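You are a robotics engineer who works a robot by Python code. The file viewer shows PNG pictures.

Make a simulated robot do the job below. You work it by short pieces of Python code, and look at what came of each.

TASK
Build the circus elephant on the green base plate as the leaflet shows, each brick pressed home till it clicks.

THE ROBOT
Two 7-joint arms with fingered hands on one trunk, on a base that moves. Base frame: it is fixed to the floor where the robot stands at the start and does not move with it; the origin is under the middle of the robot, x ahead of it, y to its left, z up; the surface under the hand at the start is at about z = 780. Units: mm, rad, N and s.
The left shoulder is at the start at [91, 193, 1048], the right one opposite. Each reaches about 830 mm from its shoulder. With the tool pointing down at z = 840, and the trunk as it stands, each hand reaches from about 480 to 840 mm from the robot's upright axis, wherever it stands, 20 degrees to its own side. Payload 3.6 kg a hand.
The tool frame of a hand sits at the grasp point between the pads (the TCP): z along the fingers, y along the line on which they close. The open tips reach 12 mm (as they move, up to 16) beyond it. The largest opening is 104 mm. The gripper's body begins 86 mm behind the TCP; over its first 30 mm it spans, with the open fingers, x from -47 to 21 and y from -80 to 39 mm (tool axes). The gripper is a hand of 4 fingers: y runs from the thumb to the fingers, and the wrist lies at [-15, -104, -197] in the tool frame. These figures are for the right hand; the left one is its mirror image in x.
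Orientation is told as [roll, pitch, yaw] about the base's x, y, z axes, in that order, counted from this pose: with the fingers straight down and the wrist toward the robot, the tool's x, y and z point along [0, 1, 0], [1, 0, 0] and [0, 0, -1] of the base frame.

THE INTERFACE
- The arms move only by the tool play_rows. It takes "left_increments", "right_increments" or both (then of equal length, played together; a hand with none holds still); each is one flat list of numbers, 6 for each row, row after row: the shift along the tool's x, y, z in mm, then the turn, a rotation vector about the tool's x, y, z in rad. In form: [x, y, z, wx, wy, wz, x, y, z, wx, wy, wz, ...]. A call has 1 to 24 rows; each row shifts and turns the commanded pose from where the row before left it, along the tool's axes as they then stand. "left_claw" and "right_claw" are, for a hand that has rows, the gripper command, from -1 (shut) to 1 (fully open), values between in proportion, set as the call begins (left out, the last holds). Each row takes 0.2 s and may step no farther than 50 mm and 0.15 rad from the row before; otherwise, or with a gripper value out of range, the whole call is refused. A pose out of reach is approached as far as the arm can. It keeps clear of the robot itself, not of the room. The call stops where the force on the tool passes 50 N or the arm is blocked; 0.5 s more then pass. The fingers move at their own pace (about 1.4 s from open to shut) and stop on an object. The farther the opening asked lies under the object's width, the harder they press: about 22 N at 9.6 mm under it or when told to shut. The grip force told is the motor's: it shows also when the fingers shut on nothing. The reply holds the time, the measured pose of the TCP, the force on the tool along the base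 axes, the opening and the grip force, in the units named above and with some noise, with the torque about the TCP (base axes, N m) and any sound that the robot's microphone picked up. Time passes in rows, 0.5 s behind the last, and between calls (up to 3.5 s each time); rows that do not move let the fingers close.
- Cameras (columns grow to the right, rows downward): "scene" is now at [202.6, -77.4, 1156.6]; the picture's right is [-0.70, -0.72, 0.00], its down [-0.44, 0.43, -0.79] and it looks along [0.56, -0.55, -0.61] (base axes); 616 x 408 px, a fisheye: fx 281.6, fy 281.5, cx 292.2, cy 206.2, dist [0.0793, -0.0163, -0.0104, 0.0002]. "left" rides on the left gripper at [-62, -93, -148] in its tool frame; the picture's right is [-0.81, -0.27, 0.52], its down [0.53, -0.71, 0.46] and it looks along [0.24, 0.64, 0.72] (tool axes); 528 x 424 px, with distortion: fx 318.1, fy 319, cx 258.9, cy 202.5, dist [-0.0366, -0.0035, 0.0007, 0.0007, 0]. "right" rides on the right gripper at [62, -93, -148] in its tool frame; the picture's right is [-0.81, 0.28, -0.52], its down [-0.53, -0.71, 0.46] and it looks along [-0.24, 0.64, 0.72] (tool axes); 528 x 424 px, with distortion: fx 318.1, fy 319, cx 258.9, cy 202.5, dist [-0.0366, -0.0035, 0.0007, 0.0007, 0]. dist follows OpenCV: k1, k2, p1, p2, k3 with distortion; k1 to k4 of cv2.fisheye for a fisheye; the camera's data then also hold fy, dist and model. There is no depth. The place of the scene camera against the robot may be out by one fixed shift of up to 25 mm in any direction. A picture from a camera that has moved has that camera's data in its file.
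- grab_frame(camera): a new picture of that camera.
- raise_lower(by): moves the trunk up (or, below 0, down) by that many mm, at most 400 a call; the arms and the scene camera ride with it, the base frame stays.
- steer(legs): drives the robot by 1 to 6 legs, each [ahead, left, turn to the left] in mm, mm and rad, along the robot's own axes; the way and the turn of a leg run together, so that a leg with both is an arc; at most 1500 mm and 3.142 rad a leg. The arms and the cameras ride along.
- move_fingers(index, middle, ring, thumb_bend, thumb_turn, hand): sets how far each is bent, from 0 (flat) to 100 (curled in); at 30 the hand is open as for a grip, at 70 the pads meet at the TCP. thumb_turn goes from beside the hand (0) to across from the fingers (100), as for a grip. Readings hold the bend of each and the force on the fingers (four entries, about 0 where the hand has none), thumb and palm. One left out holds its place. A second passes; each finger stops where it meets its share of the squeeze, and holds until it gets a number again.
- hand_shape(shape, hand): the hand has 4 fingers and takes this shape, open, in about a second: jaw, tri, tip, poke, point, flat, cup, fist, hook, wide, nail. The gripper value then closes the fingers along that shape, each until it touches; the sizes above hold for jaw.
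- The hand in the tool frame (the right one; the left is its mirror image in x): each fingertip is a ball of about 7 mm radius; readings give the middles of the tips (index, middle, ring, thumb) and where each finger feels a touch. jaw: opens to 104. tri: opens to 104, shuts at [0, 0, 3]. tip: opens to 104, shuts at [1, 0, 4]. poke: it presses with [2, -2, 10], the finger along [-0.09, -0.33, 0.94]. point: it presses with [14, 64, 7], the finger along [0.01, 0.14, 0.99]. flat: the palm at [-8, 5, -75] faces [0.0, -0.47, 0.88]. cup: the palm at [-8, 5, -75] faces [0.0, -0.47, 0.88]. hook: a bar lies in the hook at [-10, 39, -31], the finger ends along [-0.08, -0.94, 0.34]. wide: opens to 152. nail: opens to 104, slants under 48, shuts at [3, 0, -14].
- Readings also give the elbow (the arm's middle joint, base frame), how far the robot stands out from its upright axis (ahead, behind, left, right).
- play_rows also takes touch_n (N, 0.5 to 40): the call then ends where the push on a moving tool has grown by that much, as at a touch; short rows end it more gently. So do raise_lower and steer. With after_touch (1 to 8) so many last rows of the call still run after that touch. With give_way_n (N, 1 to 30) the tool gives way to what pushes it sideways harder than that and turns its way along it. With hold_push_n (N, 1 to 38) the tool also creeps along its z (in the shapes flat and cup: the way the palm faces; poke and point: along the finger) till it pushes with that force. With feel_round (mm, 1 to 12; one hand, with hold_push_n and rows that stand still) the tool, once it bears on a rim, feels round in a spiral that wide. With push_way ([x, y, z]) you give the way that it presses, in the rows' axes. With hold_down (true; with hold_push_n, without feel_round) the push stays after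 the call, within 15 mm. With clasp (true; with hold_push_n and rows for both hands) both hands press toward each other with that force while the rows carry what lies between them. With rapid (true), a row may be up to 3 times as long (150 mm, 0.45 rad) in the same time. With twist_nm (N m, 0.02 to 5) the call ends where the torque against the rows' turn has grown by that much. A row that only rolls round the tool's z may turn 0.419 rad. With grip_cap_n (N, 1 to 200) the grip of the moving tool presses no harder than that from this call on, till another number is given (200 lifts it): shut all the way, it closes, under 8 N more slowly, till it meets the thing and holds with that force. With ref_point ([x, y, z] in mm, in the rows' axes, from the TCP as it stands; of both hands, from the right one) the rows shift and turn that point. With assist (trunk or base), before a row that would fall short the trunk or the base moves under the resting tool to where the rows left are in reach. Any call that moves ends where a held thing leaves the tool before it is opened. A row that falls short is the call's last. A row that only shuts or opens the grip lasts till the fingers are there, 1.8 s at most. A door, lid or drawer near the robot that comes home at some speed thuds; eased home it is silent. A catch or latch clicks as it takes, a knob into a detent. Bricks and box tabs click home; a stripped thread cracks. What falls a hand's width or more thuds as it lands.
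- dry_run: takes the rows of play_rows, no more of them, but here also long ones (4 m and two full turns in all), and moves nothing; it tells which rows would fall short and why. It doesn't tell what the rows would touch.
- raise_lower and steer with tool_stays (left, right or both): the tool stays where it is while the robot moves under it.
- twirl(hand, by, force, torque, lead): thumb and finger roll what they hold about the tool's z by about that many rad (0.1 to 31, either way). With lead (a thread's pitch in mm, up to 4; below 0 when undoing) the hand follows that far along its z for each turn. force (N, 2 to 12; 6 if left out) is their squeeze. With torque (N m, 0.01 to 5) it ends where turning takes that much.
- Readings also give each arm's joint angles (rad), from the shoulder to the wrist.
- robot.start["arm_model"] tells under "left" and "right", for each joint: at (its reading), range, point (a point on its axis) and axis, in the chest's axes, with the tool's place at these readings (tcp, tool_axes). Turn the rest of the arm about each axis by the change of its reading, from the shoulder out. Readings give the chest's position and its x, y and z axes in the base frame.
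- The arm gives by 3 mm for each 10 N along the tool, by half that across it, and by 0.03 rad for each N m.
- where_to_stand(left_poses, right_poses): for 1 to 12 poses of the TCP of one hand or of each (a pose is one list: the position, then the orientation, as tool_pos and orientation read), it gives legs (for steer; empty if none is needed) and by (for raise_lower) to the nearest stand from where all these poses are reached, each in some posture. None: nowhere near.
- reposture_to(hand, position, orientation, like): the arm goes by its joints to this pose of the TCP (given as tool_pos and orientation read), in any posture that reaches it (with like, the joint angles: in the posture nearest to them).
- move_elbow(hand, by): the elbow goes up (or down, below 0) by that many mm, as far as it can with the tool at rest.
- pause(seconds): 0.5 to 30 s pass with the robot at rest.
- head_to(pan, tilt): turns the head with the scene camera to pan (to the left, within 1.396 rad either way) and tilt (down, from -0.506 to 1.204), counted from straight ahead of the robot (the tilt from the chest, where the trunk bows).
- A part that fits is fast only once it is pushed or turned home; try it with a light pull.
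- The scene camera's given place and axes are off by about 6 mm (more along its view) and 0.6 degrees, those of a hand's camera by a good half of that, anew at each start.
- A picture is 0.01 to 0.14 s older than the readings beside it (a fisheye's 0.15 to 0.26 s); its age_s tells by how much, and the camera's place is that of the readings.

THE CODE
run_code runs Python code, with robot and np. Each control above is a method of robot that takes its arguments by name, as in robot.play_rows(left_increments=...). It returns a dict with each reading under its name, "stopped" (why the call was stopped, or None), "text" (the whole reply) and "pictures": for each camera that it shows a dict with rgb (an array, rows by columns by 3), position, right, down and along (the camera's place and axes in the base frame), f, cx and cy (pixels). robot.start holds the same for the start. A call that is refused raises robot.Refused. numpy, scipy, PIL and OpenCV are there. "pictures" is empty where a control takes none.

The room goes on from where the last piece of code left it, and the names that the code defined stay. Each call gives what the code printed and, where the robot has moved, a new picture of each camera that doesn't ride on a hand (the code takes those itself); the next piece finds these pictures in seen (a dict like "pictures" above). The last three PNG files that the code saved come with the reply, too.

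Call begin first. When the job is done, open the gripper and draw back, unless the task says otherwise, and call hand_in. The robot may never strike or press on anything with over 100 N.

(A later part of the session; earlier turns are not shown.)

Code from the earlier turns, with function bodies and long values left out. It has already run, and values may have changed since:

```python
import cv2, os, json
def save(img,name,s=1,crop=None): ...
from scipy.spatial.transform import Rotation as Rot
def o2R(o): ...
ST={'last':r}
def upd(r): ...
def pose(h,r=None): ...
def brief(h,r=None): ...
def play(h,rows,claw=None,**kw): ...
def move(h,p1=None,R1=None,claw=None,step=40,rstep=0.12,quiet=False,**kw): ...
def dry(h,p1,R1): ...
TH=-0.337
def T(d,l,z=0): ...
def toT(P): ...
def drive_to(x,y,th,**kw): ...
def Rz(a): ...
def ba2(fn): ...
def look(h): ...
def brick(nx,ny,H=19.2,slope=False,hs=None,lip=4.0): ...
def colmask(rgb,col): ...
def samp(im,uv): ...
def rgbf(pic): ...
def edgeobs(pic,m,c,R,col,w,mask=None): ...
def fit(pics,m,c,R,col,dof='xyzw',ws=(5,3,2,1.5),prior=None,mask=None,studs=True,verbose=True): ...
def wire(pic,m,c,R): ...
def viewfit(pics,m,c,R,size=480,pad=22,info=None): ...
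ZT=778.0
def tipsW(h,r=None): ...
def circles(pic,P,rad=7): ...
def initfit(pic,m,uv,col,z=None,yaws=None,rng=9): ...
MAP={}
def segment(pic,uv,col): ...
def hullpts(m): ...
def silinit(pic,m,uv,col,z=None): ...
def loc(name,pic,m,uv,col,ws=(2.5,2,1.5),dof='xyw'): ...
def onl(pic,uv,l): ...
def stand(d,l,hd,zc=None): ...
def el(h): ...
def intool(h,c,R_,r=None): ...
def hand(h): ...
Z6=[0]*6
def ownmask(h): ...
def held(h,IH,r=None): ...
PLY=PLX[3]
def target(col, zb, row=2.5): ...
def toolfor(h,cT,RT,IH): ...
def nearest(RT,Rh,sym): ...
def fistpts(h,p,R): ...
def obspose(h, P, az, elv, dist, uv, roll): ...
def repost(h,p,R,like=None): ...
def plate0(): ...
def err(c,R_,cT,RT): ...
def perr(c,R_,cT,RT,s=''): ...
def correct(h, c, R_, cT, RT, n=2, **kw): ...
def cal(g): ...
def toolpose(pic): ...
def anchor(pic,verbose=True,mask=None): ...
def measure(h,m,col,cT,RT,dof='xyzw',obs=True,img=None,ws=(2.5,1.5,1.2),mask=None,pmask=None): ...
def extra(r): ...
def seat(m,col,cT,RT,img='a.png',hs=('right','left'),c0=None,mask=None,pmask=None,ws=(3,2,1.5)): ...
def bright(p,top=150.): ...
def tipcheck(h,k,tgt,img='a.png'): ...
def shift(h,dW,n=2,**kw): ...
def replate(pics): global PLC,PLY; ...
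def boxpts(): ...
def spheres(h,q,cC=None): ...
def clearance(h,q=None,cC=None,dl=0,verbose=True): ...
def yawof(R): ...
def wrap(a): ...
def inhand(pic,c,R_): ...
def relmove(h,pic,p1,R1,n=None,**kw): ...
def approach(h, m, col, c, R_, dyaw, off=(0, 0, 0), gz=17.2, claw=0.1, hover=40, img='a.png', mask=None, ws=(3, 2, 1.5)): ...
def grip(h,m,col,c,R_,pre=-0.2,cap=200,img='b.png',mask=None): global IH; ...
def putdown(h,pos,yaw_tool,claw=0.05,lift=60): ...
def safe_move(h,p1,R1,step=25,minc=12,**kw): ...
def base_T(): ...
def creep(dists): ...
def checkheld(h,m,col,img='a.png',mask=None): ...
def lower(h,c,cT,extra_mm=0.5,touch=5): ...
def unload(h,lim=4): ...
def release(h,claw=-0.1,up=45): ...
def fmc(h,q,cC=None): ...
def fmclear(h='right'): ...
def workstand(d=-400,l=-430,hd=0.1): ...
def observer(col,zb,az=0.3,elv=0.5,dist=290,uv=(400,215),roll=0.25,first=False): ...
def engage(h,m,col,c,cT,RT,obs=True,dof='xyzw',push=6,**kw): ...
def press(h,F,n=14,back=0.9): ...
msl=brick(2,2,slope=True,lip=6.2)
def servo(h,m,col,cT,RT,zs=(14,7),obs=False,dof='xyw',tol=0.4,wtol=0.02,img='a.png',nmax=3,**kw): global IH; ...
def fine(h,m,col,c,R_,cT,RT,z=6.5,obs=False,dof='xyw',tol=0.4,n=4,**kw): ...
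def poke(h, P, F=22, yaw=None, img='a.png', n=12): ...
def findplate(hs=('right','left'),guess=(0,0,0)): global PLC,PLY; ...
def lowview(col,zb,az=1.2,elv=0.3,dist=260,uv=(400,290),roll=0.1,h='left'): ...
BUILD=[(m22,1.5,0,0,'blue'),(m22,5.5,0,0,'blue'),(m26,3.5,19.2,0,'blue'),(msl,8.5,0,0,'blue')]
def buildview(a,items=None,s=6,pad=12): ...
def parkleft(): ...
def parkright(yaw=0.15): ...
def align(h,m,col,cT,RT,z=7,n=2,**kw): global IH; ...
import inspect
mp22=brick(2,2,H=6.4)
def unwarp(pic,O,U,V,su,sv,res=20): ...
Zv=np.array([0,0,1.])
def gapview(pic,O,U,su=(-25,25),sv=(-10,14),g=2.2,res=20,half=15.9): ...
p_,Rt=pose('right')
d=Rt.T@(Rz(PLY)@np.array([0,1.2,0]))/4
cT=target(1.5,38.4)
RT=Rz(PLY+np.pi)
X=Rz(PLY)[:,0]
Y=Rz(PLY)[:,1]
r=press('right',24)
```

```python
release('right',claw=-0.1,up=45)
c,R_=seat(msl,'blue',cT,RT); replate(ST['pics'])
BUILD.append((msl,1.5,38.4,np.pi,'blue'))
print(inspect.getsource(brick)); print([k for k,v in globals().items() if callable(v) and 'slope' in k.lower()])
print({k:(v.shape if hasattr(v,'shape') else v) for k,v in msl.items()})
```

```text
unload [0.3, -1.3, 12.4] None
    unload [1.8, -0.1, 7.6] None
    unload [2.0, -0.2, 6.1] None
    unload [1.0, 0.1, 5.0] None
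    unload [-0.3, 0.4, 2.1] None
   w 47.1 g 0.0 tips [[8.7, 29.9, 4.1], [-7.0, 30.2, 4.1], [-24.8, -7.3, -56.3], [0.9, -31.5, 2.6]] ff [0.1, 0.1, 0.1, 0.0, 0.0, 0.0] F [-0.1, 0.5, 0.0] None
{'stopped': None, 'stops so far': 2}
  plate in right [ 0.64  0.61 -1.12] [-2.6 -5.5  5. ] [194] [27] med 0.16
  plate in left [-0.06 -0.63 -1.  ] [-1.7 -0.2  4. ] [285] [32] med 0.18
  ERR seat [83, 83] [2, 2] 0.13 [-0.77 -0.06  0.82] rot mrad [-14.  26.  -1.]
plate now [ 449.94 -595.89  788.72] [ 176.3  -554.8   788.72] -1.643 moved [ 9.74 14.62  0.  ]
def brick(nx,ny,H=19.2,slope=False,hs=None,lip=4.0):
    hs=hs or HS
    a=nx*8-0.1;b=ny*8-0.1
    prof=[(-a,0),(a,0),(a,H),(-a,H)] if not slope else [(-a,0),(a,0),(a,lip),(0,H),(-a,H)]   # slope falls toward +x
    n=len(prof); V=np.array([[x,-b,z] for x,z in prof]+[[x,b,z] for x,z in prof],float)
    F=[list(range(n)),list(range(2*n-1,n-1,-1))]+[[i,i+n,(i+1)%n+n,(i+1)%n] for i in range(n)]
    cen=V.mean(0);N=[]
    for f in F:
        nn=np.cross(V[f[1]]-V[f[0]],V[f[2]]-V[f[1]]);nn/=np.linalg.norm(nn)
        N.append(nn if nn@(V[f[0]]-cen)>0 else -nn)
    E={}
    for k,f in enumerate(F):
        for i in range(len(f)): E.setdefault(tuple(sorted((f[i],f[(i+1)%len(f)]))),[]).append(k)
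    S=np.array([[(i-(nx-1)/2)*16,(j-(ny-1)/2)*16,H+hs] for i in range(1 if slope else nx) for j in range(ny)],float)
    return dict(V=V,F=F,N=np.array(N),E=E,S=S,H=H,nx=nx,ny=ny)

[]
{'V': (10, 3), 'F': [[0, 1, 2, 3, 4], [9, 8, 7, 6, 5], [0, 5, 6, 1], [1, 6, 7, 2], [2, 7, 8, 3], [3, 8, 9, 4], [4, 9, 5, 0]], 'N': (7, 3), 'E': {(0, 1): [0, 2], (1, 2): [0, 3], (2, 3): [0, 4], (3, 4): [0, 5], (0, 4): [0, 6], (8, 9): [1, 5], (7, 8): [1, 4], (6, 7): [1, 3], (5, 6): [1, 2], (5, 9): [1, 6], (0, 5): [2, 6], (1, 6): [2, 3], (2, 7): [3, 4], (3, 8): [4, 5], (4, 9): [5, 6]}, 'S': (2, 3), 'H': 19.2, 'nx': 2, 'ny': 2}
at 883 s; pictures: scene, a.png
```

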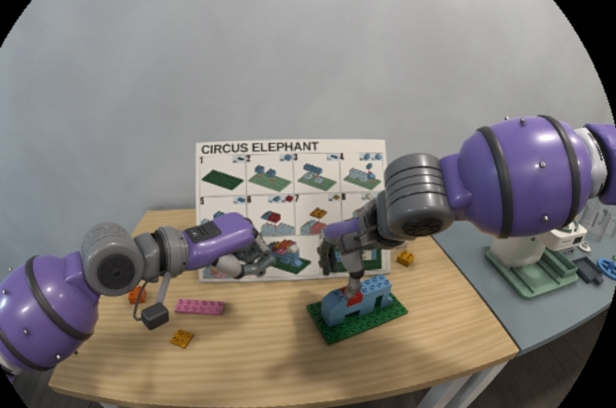

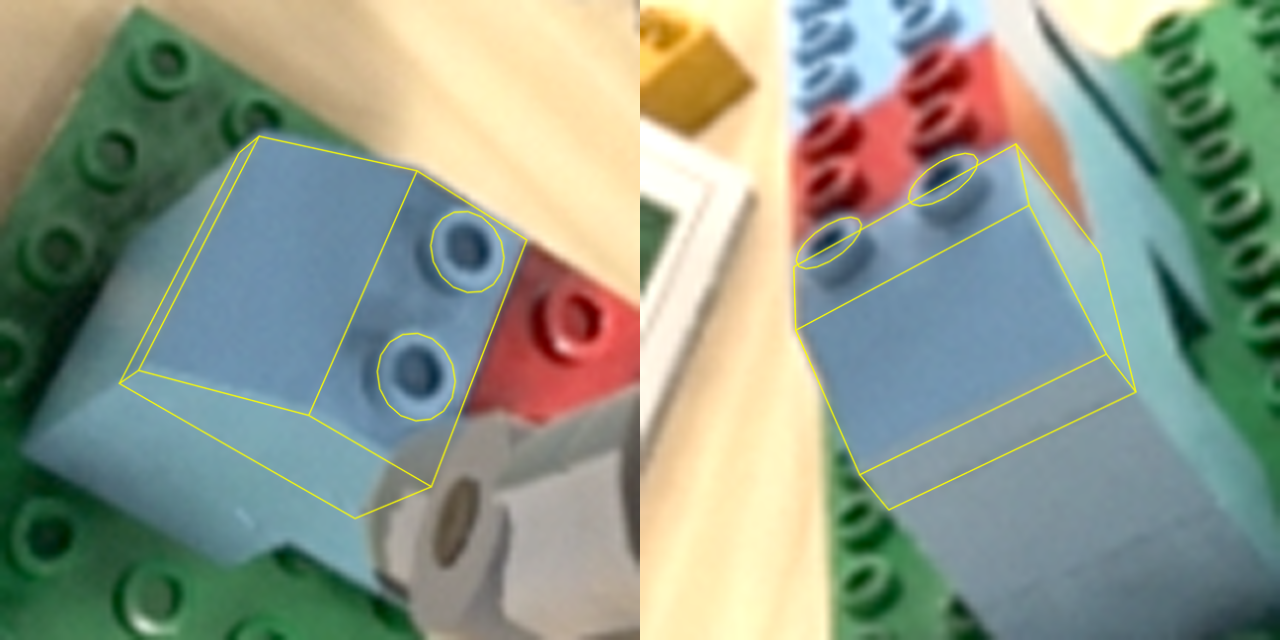

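```python
msl=brick(2,2,slope=True,lip=6.9)
parkleft(); parkright()
P=T(-400,0); drive_to(P[0],P[1],TH+0.1); upd(robot.head_to(pan=-0.3,tilt=0.7))
c,y=MAP['yplate']; print(toT(c),y-TH, y+np.pi/2-TH)
```

```text
tcp [   5.14 -164.66 1001.2 ] elbow [-380.86  109.   1094.9 ] wrist [-130.17  -33.78 1122.83] q [1.569, 1.728, -0.744, 2.414, 1.944, -0.504, -0.258]
   tcp [ 108.71 -547.98  919.1 ] elbow [-140.25 -830.59 1170.5 ] wrist [   9.34 -588.61 1115.4 ] q [-0.11, 2.068, 0.792, 2.264, 1.279, -0.969, 1.103]
[92.3, 115.7, -0.248] None
[ 135.13 -229.82  778.  ] -0.3830658373966141 1.1877304893982825
at 893 s; pictures: scene
```

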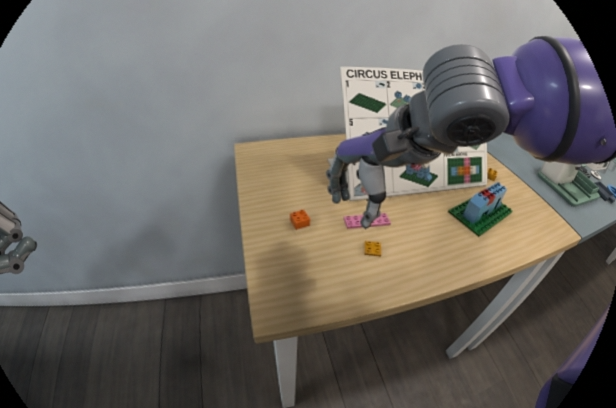

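```python
for nm,P,yw in [('y',T(135,-230,ZT+12),1.188),('y',T(135,-230,ZT+12),-0.383),('p',T(212,-249,ZT+12),1.468),('p',T(212,-249,ZT+12),-0.1)]:
    print(nm,yw); _=dry('right',P,o2R([0,0,TH+yw]))
```

```text
y 1.188
every row is in reach
right fingertips at the last pose, as now bent (base frame): [[532.0, -248.0, 786.0], [544.0, -259.0, 786.0], [533.0, -298.0, 846.0], [497.0, -301.0, 787.0]]
y -0.383
every row is in reach
right fingertips at the last pose, as now bent (base frame): [[547.0, -290.0, 786.0], [536.0, -303.0, 786.0], [497.0, -291.0, 846.0], [495.0, -256.0, 787.0]]
p 1.468
every row is in reach
right fingertips at the last pose, as now bent (base frame): [[590.0, -289.0, 786.0], [605.0, -296.0, 786.0], [605.0, -337.0, 846.0], [571.0, -349.0, 787.0]]
p -0.1
every row is in reach
right fingertips at the last pose, as now bent (base frame): [[616.0, -325.0, 786.0], [609.0, -340.0, 786.0], [568.0, -340.0, 846.0], [556.0, -307.0, 787.0]]
at 893 s; pictures: scene
```

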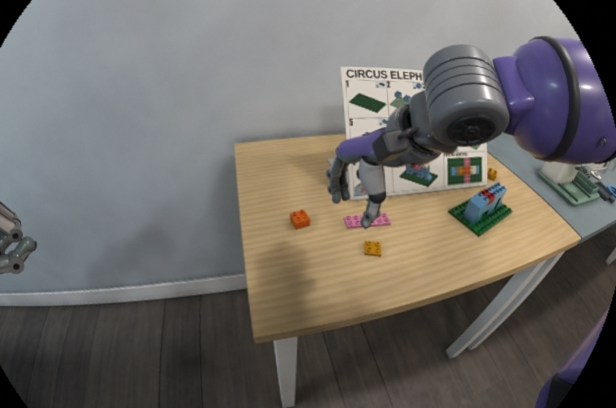

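```python
r=move('right',T(135,-230,ZT+90),o2R([0,0,TH+0.7])); el('right'); print(clearance('right'))
r=move('right',T(135,-230,ZT+60),o2R([0,0,TH+1.188]),claw=0.0); el('right'); print(clearance('right'))
g=look('right'); c,y=MAP['yplate']
c,R_,info=fit([g],mp22,c,Rz(y+np.pi/2),'yellow',dof='xyw',ws=(8,5,3,2,1.5),mask=ownmask('right'))
save(g['rgb'],'a.png',2); save(viewfit([g],mp22,c,R_,size=500,pad=20),'b.png')
```

```text
right t 893.9 pos [519.2, -276.2, 867.0] o [-0.004, -0.002, 0.36] F [-0.7, -0.5, -0.1] M [0.01, 0.0, -0.03] w 47.1 g 0.0 stopped None []
   tcp [ 135.96 -230.19  867.  ] elbow [-174.49 -466.12 1118.9 ] wrist [  64.99 -309.97 1064.37] q [-0.202, 1.857, 0.705, 1.979, 1.71, -0.733, -0.016]
   leaflet [(145, 'mid'), (153, 'knuckle'), (156, 'ring')] wall [(445, 'knuckle'), (454, 'ring'), (457, 'palm2')]
(144.73065339433938, 445.30310449839664)
right t 895.5 pos [516.6, -277.1, 839.8] o [-0.001, 0.001, 0.853] F [0.1, 0.5, 0.0] M [0.01, 0.02, -0.01] w 51.2 g 0.1 stopped None []
   tcp [ 133.81 -231.9   839.8 ] elbow [-144.16 -453.79 1106.5 ] wrist [ 109.97 -333.37 1036.14] q [-0.443, 1.93, 0.845, 1.751, 2.211, -0.834, -0.89]
   leaflet [(143, 'ring'), (146, 'mid'), (152, 'knuckle')] wall [(454, 'ring'), (456, 'palm2'), (457, 'knuckle')]
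(142.89148419103503, 453.85270337019995)
fit [ 518.9  -274.75  778.  ] rpy [0.0, 0.0, 0.855] [78] [3] med 0.14 sd [0.09 0.07 0.13]
at 896 s; pictures: scene, a.png, b.png
```

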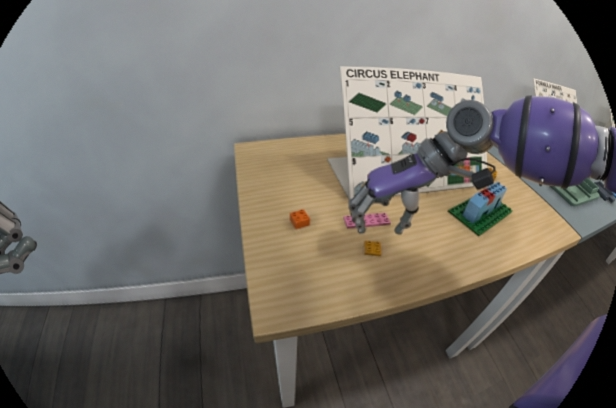

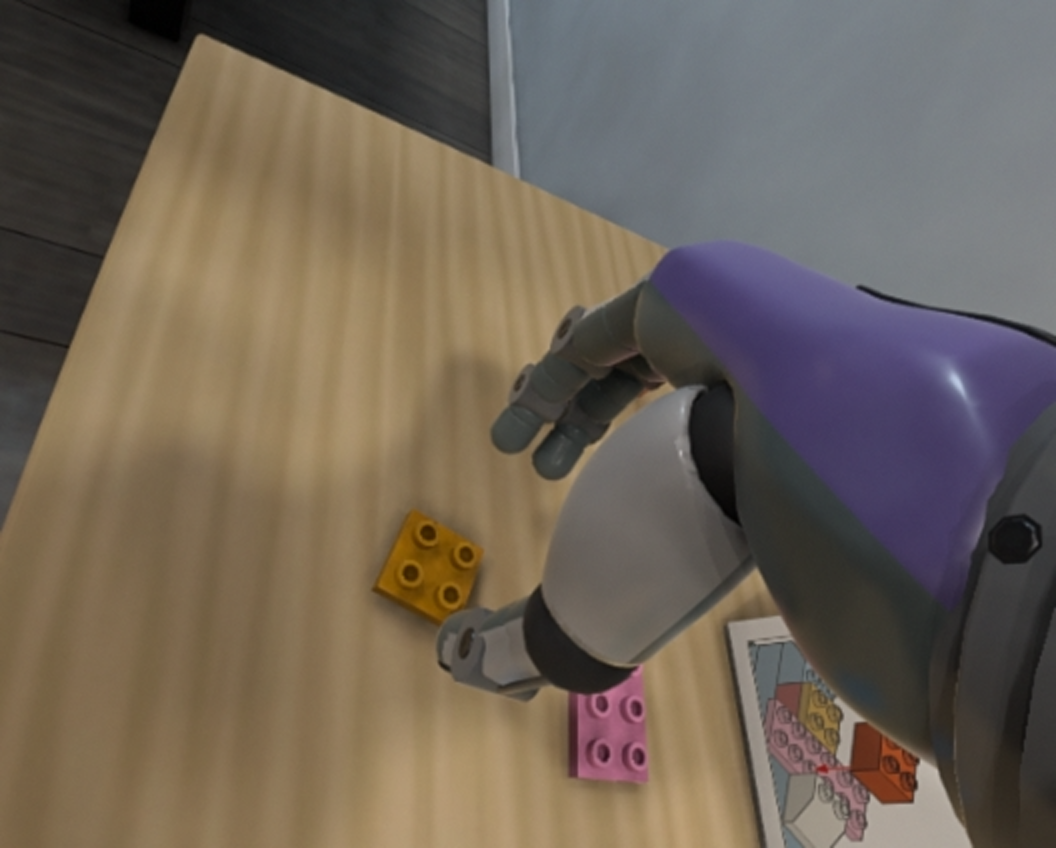

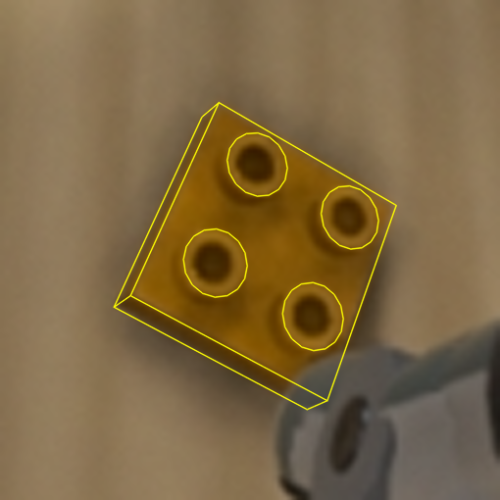

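```python
c,R_=approach('right',mp22,'yellow',c,R_,0,gz=16,claw=-0.15,hover=38,img=None)
r=shift('right',[0,0,-8],n=16,touch_n=1.5); brief('right'); hand('right')
g=look('right'); c,R_,info=fit([g],mp22,c,R_,'yellow',dof='xyw',ws=(3,2,1.5),mask=ownmask('right')); print(inhand(g,c,R_)[0])
save(viewfit([bright(g)],mp22,c,R_,size=700,pad=40),'a.png')
```

```text
fit [ 519.   -274.77  778.  ] rpy [0.0, 0.0, 0.846] [70] [3] med 0.19 sd [0.1  0.08 0.15]
fit [ 518.38 -274.35  778.  ] rpy [0.0, 0.0, 0.85] [54] [3] med 0.13 sd [0.1  0.07 0.14]
fit [ 519.13 -274.29  778.  ] rpy [0.0, 0.0, 0.848] [66] [3] med 0.13 sd [0.09 0.07 0.14]
  in tool [-0.33  0.22 16.8 ] yaw err 0.003 None [0.4, -0.3, 0.3]
right t 902.2 pos [519.3, -274.6, 791.7] o [0.003, 0.0, 0.844] F [-0.8, -0.1, 0.3] M [0.01, 0.01, -0.02] w 44.8 g 0.1 stopped stopped in row 8 (right hand): the force on the tool changed by as much as was asked; the commanded pose now lies on the row's line, as far along as the tool got []
   w 44.8 g 0.1 tips [[8.8, 29.3, 4.5], [-8.7, 29.5, 3.0], [-24.8, -7.3, -56.3], [0.3, -29.7, 2.3]] ff [0.0, 0.1, 0.0, 0.0, 0.0, 0.0] F [-0.8, -0.1, 0.3] stopped in row 8 (right hand): the force on the tool changed by as much as was asked; the commanded pose now lies on the row's line, as far along as the tool got
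fit [ 518.95 -274.55  778.  ] rpy [0.0, 0.0, 0.851] [54] [3] med 0.10 sd [0.09 0.07 0.12]
[ 0.17  0.44 13.7 ]
at 903 s; pictures: scene, a.png
```

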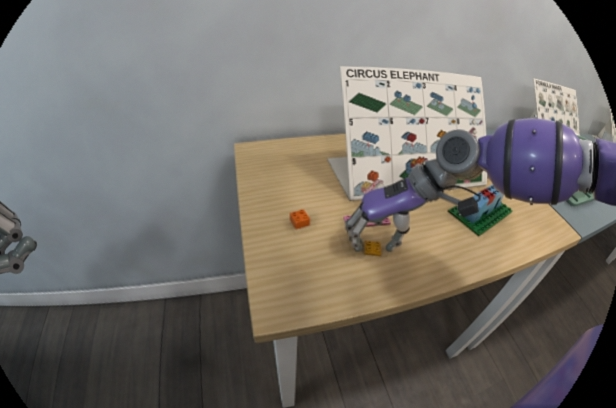

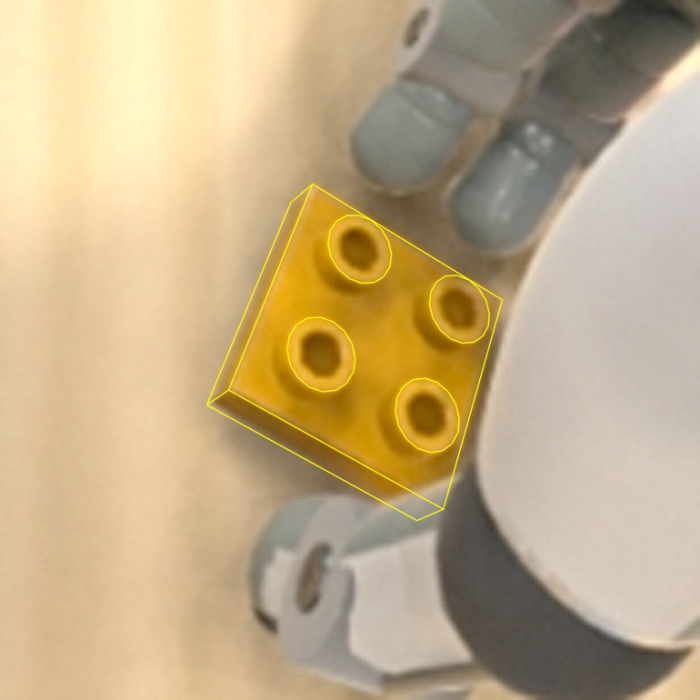

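```python
r=play('right',[Z6]*8,hold_push_n=2.5); brief('right'); hand('right'); print(r.get('right_mean force'))
g=look('right'); c,R_,info=fit([g],mp22,c,R_,'yellow',dof='xyw',ws=(3,2,1.5),mask=ownmask('right')); print(inhand(g,c,R_)[0])
save(viewfit([bright(g)],mp22,c,R_,size=700,pad=40),'a.png')
```

```text
right t 904.5 pos [519.2, -274.9, 791.4] o [0.001, -0.002, 0.844] F [0.4, -0.7, 3.1] M [0.04, -0.09, -0.03] w 45.1 g 0.0 stopped None []
   w 45.1 g 0.0 tips [[8.8, 29.3, 4.5], [-9.8, 29.2, 3.5], [-24.8, -7.3, -56.3], [0.3, -29.7, 2.3]] ff [0.3, 2.7, 0.0, 0.0, 0.1, 0.0] F [0.4, -0.7, 3.1] None
[-0.18, 0.21, 2.27]
fit [ 518.22 -274.91  778.  ] rpy [0.0, 0.0, 0.85] [57] [3] med 0.22 sd [0.11 0.08 0.16]
[ 0.88  0.42 12.98]
at 905 s; pictures: scene, a.png
```

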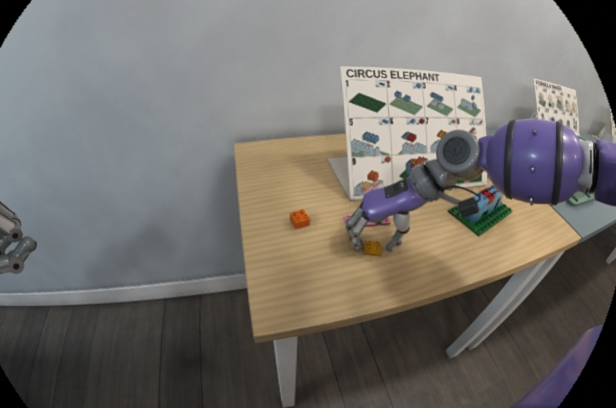

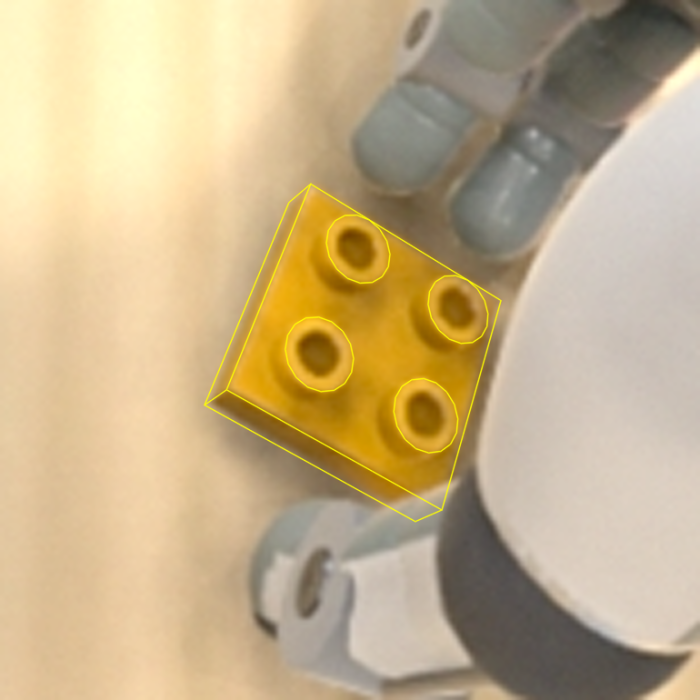

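```python
r=play('right',[[0.3,0,0,-0.015,0,0]]*2+[Z6]*3,hold_push_n=2.5); hand('right')
r=play('right',[Z6]*8,claw=-1,grip_cap_n=5,hold_push_n=2.5); brief('right'); hand('right'); print(r.get('right_touch'))
g=look('right'); c,R_,info=fit([g],mp22,c,R_,'yellow',dof='xyw',ws=(3,2,1.5),mask=ownmask('right')); print(inhand(g,c,R_)[0])
save(viewfit([bright(g)],mp22,c,R_,size=700,pad=40),'a.png')
```

```text
w 44.0 g 0.0 tips [[8.8, 29.3, 4.5], [-9.3, 30.0, 3.8], [-24.8, -7.3, -56.3], [0.1, -30.0, 3.9]] ff [0.0, 0.1, 0.1, 0.0, 2.6, 0.0] F [0.4, -0.2, 3.4] None
right t 909.2 pos [517.6, -273.9, 795.9] o [0.002, -0.026, 0.843] F [-0.7, 0.1, 1.4] M [-0.01, 0.02, -0.04] w 20.5 g 4.6 stopped None []
   w 20.5 g 4.6 tips [[8.6, 15.7, 2.9], [-7.8, 16.0, 4.9], [-24.6, -5.3, -64.0], [-0.6, -17.6, 1.7]] ff [1.3, 2.5, 0.0, 0.1, 6.0, 0.1] F [-0.7, 0.1, 1.4] None
[[9.2, 10.4, 6.0], [-4.3, 13.2, 11.3], None, [-3.0, -17.7, 9.4]]
fit [ 516.35 -276.39  778.  ] rpy [0.0, 0.0, 0.808] [33] [1] med 0.17 sd [0.18 0.14 0.25]
[-0.75 -2.5  17.8 ]
at 910 s; pictures: scene, a.png
```

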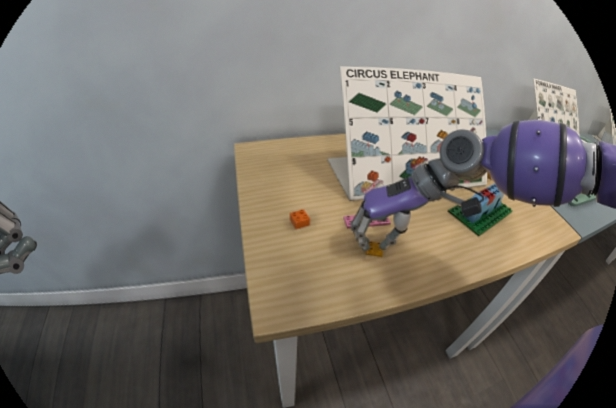

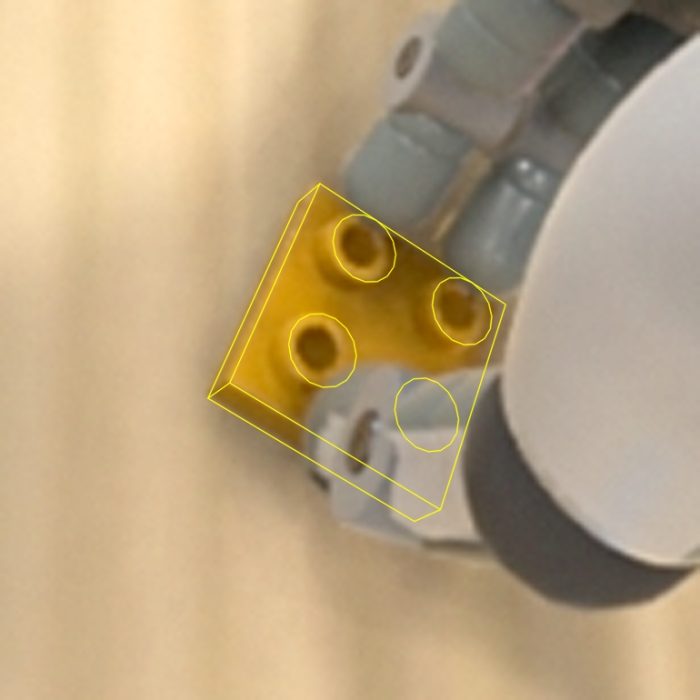

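```python
play('right',[Z6]*4,claw=-0.1); shift('right',[0,0,50],n=5)
upd(robot.hand_shape(shape='nail',hand='right')); upd(robot.pause(seconds=0.6)); hand('right')
for cl in [0,-0.1,-0.2,-0.3,-0.4]:
    play('right',[Z6]*3,claw=cl); print(cl,end=''); hand('right')
play('right',[Z6]*3,claw=-0.2)
g=look('right'); c,R_,info=fit([g],mp22,c,R_,'yellow',dof='xyw',ws=(6,4,3,2,1.5),mask=ownmask('right'))
save(g['rgb'],'a.png',2); save(viewfit([bright(g)],mp22,c,R_,size=500,pad=20),'b.png')
```

```text
w 89.9 g 0.1 tips [[-0.1, 58.5, 2.1], [-9.0, -4.1, -46.3], [-25.2, -7.6, -55.0], [0.2, -59.2, 1.2]] ff [0.1, 0.0, 0.1, 0.0, 0.0, 0.0] F [0.2, 0.6, 0.0] None
0   w 50.8 g 0.1 tips [[1.0, 32.6, -11.2], [-9.5, -4.0, -47.7], [-25.2, -7.6, -55.0], [1.5, -33.9, -12.0]] ff [0.0, 0.1, 0.0, 0.0, 0.0, 0.0] F [-0.2, -0.4, -1.1] None
-0.1   w 46.9 g 0.1 tips [[0.8, 30.8, -14.9], [-9.3, -4.1, -46.5], [-25.2, -7.6, -55.0], [0.4, -31.4, -14.8]] ff [0.0, 0.1, 0.0, 0.0, 0.0, 0.1] F [0.1, 0.3, 0.8] None
-0.2   w 41.3 g 0.1 tips [[1.8, 27.4, -13.3], [-9.3, -4.1, -46.5], [-25.2, -7.6, -55.0], [1.1, -29.0, -14.9]] ff [0.1, 0.0, 0.0, 0.1, 0.1, 0.1] F [-0.2, 0.4, -0.2] None
-0.3   w 35.7 g 0.1 tips [[1.9, 25.3, -14.6], [-9.3, -4.1, -46.5], [-25.2, -7.6, -55.0], [0.2, -26.6, -15.4]] ff [0.0, 0.1, 0.0, 0.0, 0.0, 0.0] F [0.2, -1.4, 0.4] None
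-0.4   w 30.5 g 0.1 tips [[2.7, 23.1, -13.0], [-9.5, -3.2, -47.0], [-25.2, -7.6, -55.0], [1.6, -23.8, -14.8]] ff [0.0, 0.0, 0.0, 0.1, 0.0, 0.0] F [0.6, 0.1, -0.1] None
fit [ 515.37 -276.98  778.  ] rpy [0.0, 0.0, 0.807] [78] [3] med 0.13 sd [0.09 0.07 0.13]
at 922 s; pictures: scene, a.png, b.png
```

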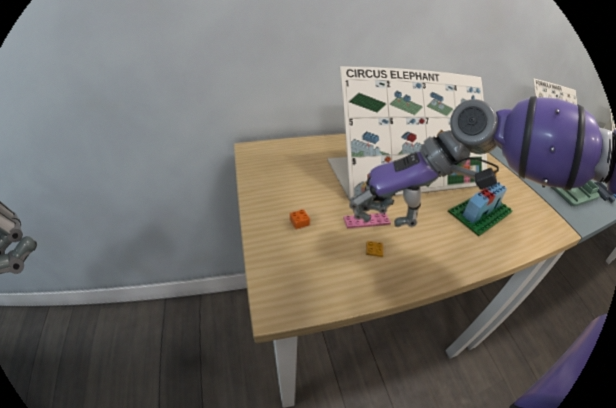

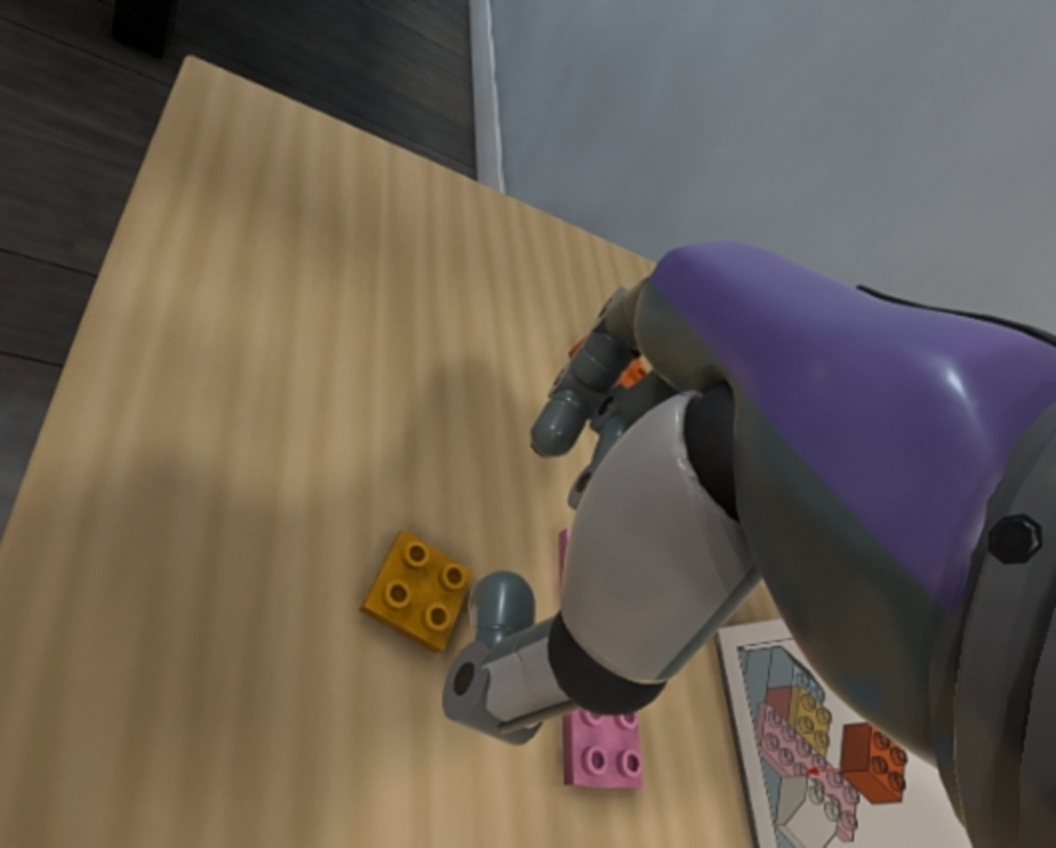

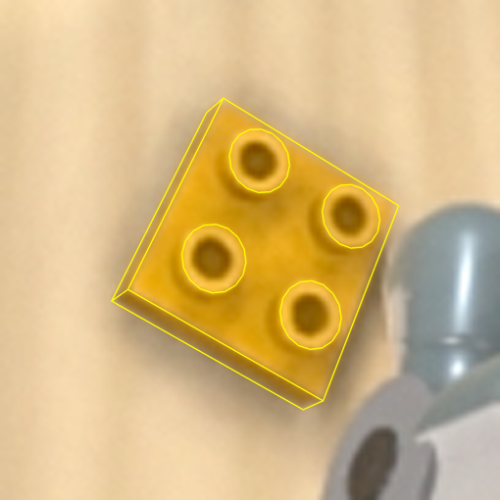

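```python
play('right',[Z6]*3,claw=-0.15); hand('right')
NM=np.array([1.7,-0.7,0])
def nailpose(c,R_,z,dyaw=0,off=(0,0,0)):
    Rt=o2R([0,0,yawof(R_)+dyaw]); return c+R_@np.array(off,float)+[0,0,z]-Rt@NM,Rt
r=relmove('right',g,*nailpose(c,R_,12),touch_n=3); print(r['stopped'])
g=look('right'); c,R_,info=fit([g],mp22,c,R_,'yellow',dof='xyw',ws=(4,3,2,1.5))
r=relmove('right',g,*nailpose(c,R_,0),touch_n=2.5); brief('right')
g=look('right'); c,R_,info=fit([g],mp22,c,R_,'yellow',dof='xyw',ws=(4,3,2,1.5)); print(inhand(g,c,R_)[0]); hand('right')
save(viewfit([bright(g)],mp22,c,R_,size=700,pad=45),'a.png')
```

```text
   w 43.6 g 0.1 tips [[0.8, 28.5, -12.7], [-9.5, -3.2, -47.0], [-25.2, -7.6, -55.0], [0.9, -29.7, -15.2]] ff [0.1, 0.0, 0.0, 0.0, 0.0, 0.0] F [-0.4, -0.3, 0.1] None
None
fit [ 516.13 -276.6   778.  ] rpy [0.0, 0.0, 0.811] [87] [4] med 0.16 sd [0.07 0.06 0.1 ]
right t 927.5 pos [517.8, -276.5, 777.4] o [-0.002, -0.005, 0.812] F [0.3, -0.2, -0.5] M [-0.01, -0.01, -0.01] w 43.6 g 0.0 stopped None []
fit [ 515.89 -276.62  778.  ] rpy [0.0, 0.0, 0.806] [85] [4] med 0.18 sd [0.08 0.06 0.12]
[ 1.56  0.11 -0.94]
   w 43.6 g 0.1 tips [[0.8, 28.5, -12.7], [-9.5, -3.2, -47.0], [-25.2, -7.6, -55.0], [0.9, -29.7, -15.2]] ff [0.0, 0.0, 0.0, 0.1, 0.0, 0.0] F [-0.2, 0.5, -0.6] None
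at 928 s; pictures: scene, a.png
```

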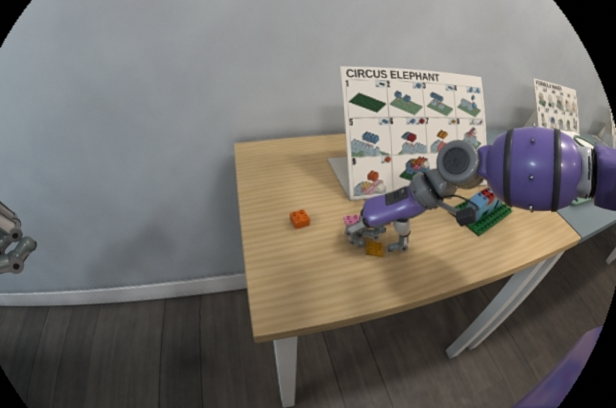

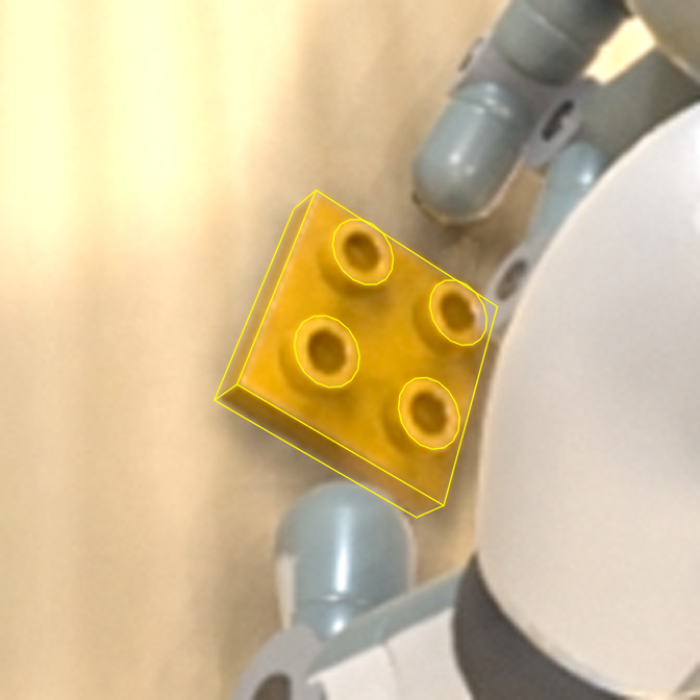

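```python
r=shift('right',[0,0,-6],n=12,touch_n=2); brief('right')
r=play('right',[Z6]*7,hold_push_n=3); brief('right'); hand('right'); print(r.get('right_touch'))
r=play('right',[Z6]*8,claw=-1,grip_cap_n=5,hold_push_n=3); brief('right'); hand('right'); print(r.get('right_touch'))
g=look('right'); c,R_,info=fit([g],mp22,c,R_,'yellow',dof='xyw',ws=(4,3,2,1.5)); print(inhand(g,c,R_)[0])
save(viewfit([bright(g)],mp22,c,R_,size=700,pad=45),'a.png')
```

```text
right t 930.9 pos [517.3, -276.6, 773.1] o [-0.002, -0.005, 0.812] F [0.2, -0.7, 0.9] M [-0.03, 0.04, -0.01] w 43.9 g 0.0 stopped stopped in row 12 (right hand): the force on the tool changed by as much as was asked; the commanded pose now lies on the row's line, as far along as the tool got []
right t 932.7 pos [517.2, -276.9, 773.0] o [-0.002, -0.006, 0.812] F [0.1, 1.0, 3.1] M [0.08, -0.04, 0.04] w 44.4 g 0.0 stopped None []
   w 44.4 g 0.0 tips [[1.3, 29.3, -14.3], [-9.5, -3.2, -47.0], [-25.2, -7.6, -55.0], [0.9, -29.7, -15.2]] ff [2.7, 0.0, 0.0, 0.1, 0.1, 0.0] F [0.1, 1.0, 3.1] None
[[5.4, 26.1, -5.7], None, None, None]
right t 934.7 pos [518.5, -277.6, 773.3] o [-0.002, -0.005, 0.812] F [0.4, -1.0, 4.1] M [0.02, 0.01, -0.01] w 27.0 g 4.8 stopped None []
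   w 27.0 g 4.8 tips [[3.6, 20.2, -13.5], [-9.0, -2.4, -54.8], [-25.5, -6.2, -62.6], [2.1, -22.7, -14.9]] ff [6.5, 0.0, 0.0, 0.0, 7.3, 0.0] F [0.4, -1.0, 4.1] None
[[2.0, 14.6, -10.8], None, None, [1.3, -16.7, -9.7]]
fit [ 515.68 -277.7   778.  ] rpy [0.0, 0.0, 0.817] [56] [4] med 0.13 sd [0.08 0.06 0.11]
[ 2.08 -1.41 -5.09]
at 935 s; pictures: scene, a.png
```

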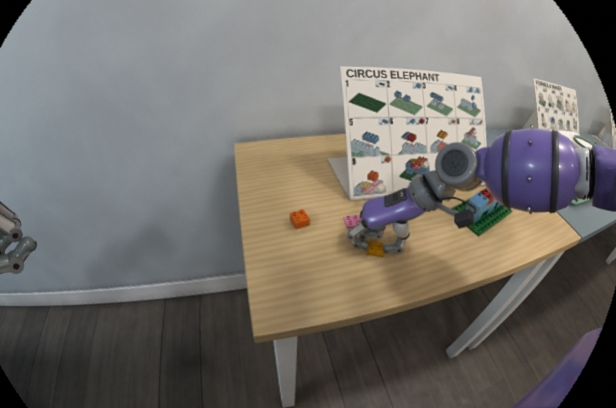

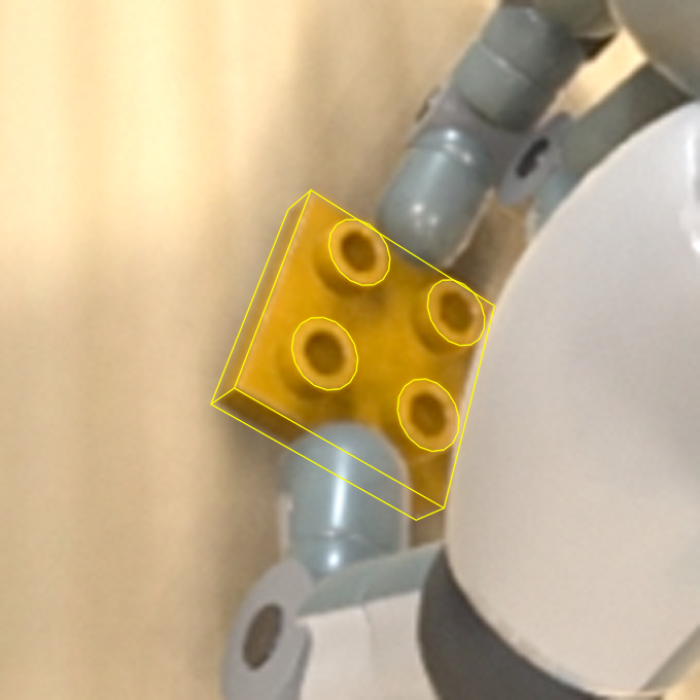

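```python
IH=inhand(g,c,R_)
nomask=lambda pic,q,P: np.zeros(len(q),bool)
r=shift('right',[0,0,9],n=3); brief('right'); hand('right'); print(r.get('right_touch'))
checkheld('right',mp22,'yellow',mask=nomask)
```

```text
right t 936.1 pos [517.6, -276.6, 780.8] o [-0.002, -0.005, 0.812] F [0.1, 1.2, -0.4] M [-0.01, 0.01, -0.02] w 26.3 g 4.7 stopped None []
   w 26.3 g 4.7 tips [[3.6, 20.2, -13.5], [-9.1, -2.1, -56.6], [-25.4, -5.0, -63.9], [2.1, -22.7, -14.9]] ff [4.5, 0.0, 0.1, 0.0, 4.5, 0.1] F [0.1, 1.2, -0.4] None
[[0.7, 14.1, -10.6], None, None, [0.5, -17.1, -9.7]]
  shift in tool [-1.69  2.68  4.79] rot mrad [-19. -62.  -2.] [66] [4] [[1.1, 14.8, -9.6], None, None, [-0.3, -16.7, -9.8]]
at 937 s; pictures: scene, a.png
```

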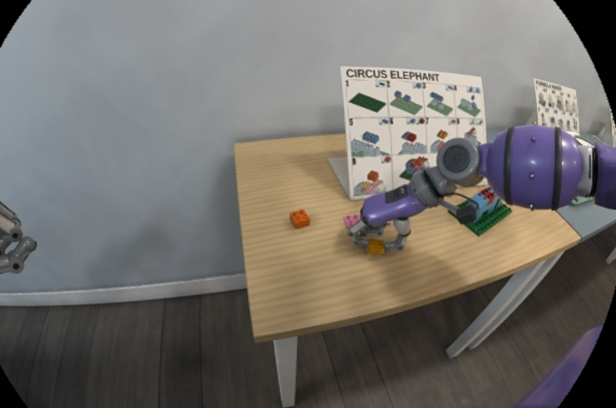

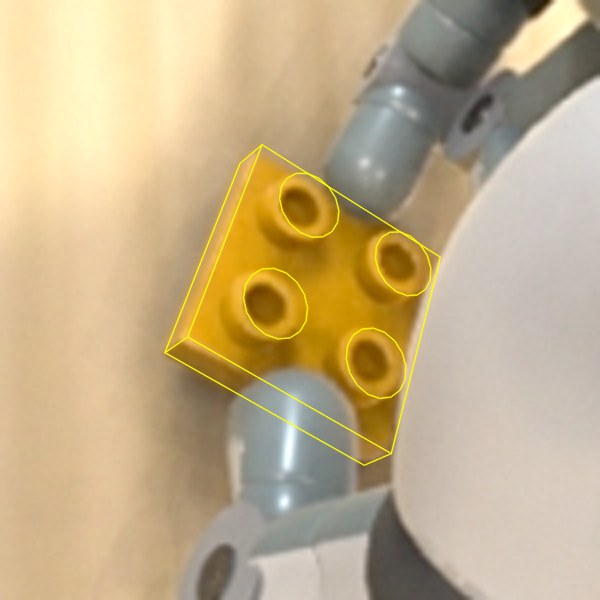

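```python
def ihfit(h,m,col,img=None,dof='xyzuvw'):
    g=look(h); p_,Rt=toolpose(g); ch,Rh=p_+Rt@IH[0],Rt@IH[1]
    c6,R6,info=fit([g],m,ch,Rh,col,dof=dof,ws=(4,2.5,1.5),verbose=False,prior=(1.0,0.1))
    print('  shift in tool',Rt.T@(c6-ch),'rot mrad',(1000*Rt.T@Rot.from_matrix(R6@Rh.T).as_rotvec()).round(0),info['ne'],info['ns'],ST['last'].get(h+'_touch'),ST['last'][h+'_finger_forces'] if h+'_finger_forces' in ST['last'] else '')
    if img: save(viewfit([bright(g)],m,ch,Rh,size=600,pad=35),img)
    return g,c6,R6
ihfit('right',mp22,'yellow')
play('right',[[15,0,0,0,0,0],[-15,0,0,0,0,0],[0,15,0,0,0,0],[0,-15,0,0,0,0],[0,0,-10,0,0,0],[0,0,10,0,0,0],Z6]); ihfit('right',mp22,'yellow')
upd(robot.pause(seconds=8)); hand('right'); _=ihfit('right',mp22,'yellow','a.png')
```

```text
shift in tool [-1.33  2.01  3.86] rot mrad [-15. -79.   5.] [67] [4] [[1.1, 14.8, -9.8], None, None, [0.0, -16.6, -10.3]] 
  shift in tool [-1.43  2.03  4.03] rot mrad [-12. -88.   2.] [75] [4] [[1.2, 15.5, -10.0], None, None, [-0.4, -17.6, -9.1]] 
   w 26.2 g 5.1 tips [[2.0, 20.4, -13.9], [-9.1, -2.1, -56.6], [-25.4, -5.0, -63.9], [1.6, -22.0, -14.0]] ff [4.8, 0.0, 0.1, 0.0, 4.9, 0.0] F [0.7, -0.8, -0.7] None
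  shift in tool [-1.81  2.66  4.96] rot mrad [-36. -69.   9.] [71] [4] [[-1.0, 14.9, -10.3], None, None, [-0.5, -16.9, -9.0]]
at 948 s; pictures: scene, a.png
```

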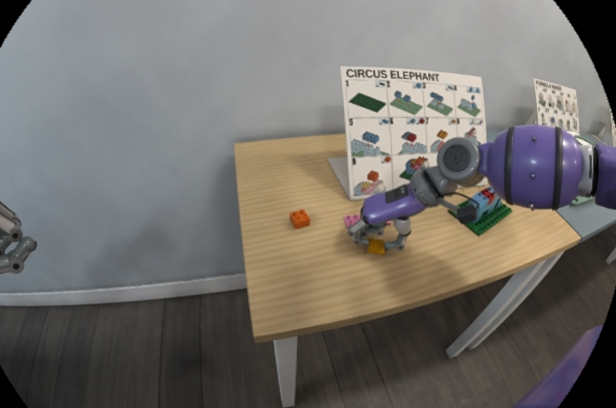

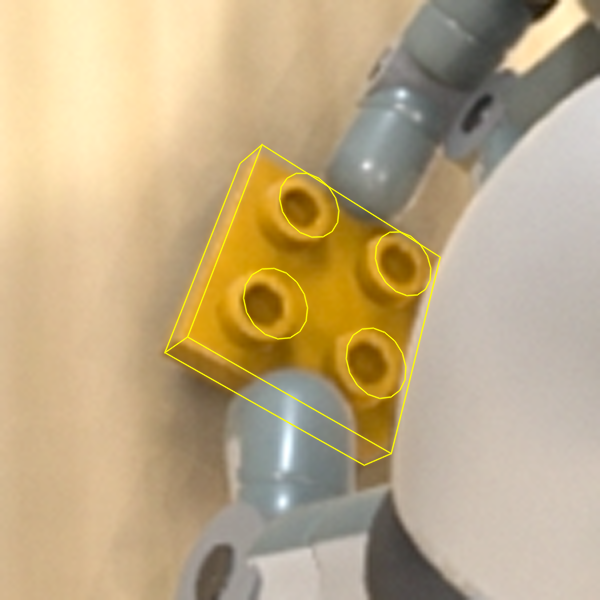

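```python
shift('right',[0,0,100],n=8)
parkright(); workstand(l=-410); hand('right'); ihfit('right',mp22,'yellow')
cT=target(3.5,57.6); ch,Rh=held('right',IH); RT=nearest(Rz(PLY),Rh,4)
p,Rt=toolfor('right',cT+[0,0,32],RT,IH)
r=move('right',p,Rt,step=20); el('right')
observer(3.5,64,first=True)
c,R_=measure('right',mp22,'yellow',cT,RT,dof='xyzuvw',img='a.png',ws=(4,3,2,1.5,1.2),mask=nomask)
```

```text
tcp [ 110.32 -156.1   918.3 ] elbow [-144.63 -427.04 1187.1 ] wrist [  13.2  -193.98 1116.48] q [-0.033, 2.122, 0.695, 2.255, 1.295, -0.918, 1.124]
[-45.5, -264.2, -0.234] None
   w 26.0 g 4.9 tips [[2.0, 20.4, -13.9], [-9.1, -2.1, -56.6], [-25.4, -5.0, -63.9], [2.7, -22.2, -15.3]] ff [5.2, 0.0, 0.1, 0.0, 5.3, 0.1] F [-0.1, -0.7, -0.2] None
  shift in tool [-3.32  2.73  6.87] rot mrad [  23. -252.   19.] [58] [4] [[-2.1, 14.3, -7.7], None, None, [-1.1, -17.2, -8.0]] 
right t 959.8 pos [452.8, -575.3, 870.7] o [-0.002, -0.003, -0.08] F [0.5, -1.3, 0.2] M [-0.03, -0.01, 0.03] w 26.0 g 5.2 stopped None []
   tcp [ 172.2  -534.42  870.7 ] elbow [ -85.98 -786.79 1183.9 ] wrist [  74.89 -576.5  1068.83] q [-0.272, 2.302, 0.714, 2.025, 1.201, -0.747, 1.18]
left t 961.0 pos [412.4, -260.4, 1000.3] o [0.135, -0.6, -1.381] F [-1.0, -0.2, 1.2] M [0.0, -0.02, -0.02] w 0.0 g 0.1 stopped None []
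   tcp [  29.95 -250.59 1000.3 ] elbow [-286.25  103.58 1028.1 ] wrist [ -80.07  -86.68 1106.15] q [1.557, 1.365, -0.714, 2.358, 1.805, -0.583, -0.265]
   tcp [ 182.88 -407.34  923.3 ] elbow [-103.01  -26.56  940.3 ] wrist [  71.92 -242.64 1027.65] q [1.684, 0.583, -1.028, 1.85, 1.133, -0.66, -0.021]
  plate in right [-0.02  0.63 -0.29] [-0.5 -2.5  1.6] [224] [27] med 0.14
  plate in left [ 0.2  -0.14 -0.78] [-2.8 -4.5  2.3] [239] [30] med 0.15
  ERR prior [ 2.19  0.14 33.51] rot mrad [-4.  1. -2.]
  ERR 6dof  [ 2.79 -0.22 33.48] rot mrad [-22.  -3.  -7.]
  ERR fit   [27, 37] [0, 1] 0.07 [ 2.79 -0.22 33.48] rot mrad [-22.  -3.  -7.]
at 964 s; pictures: scene, a.png
```

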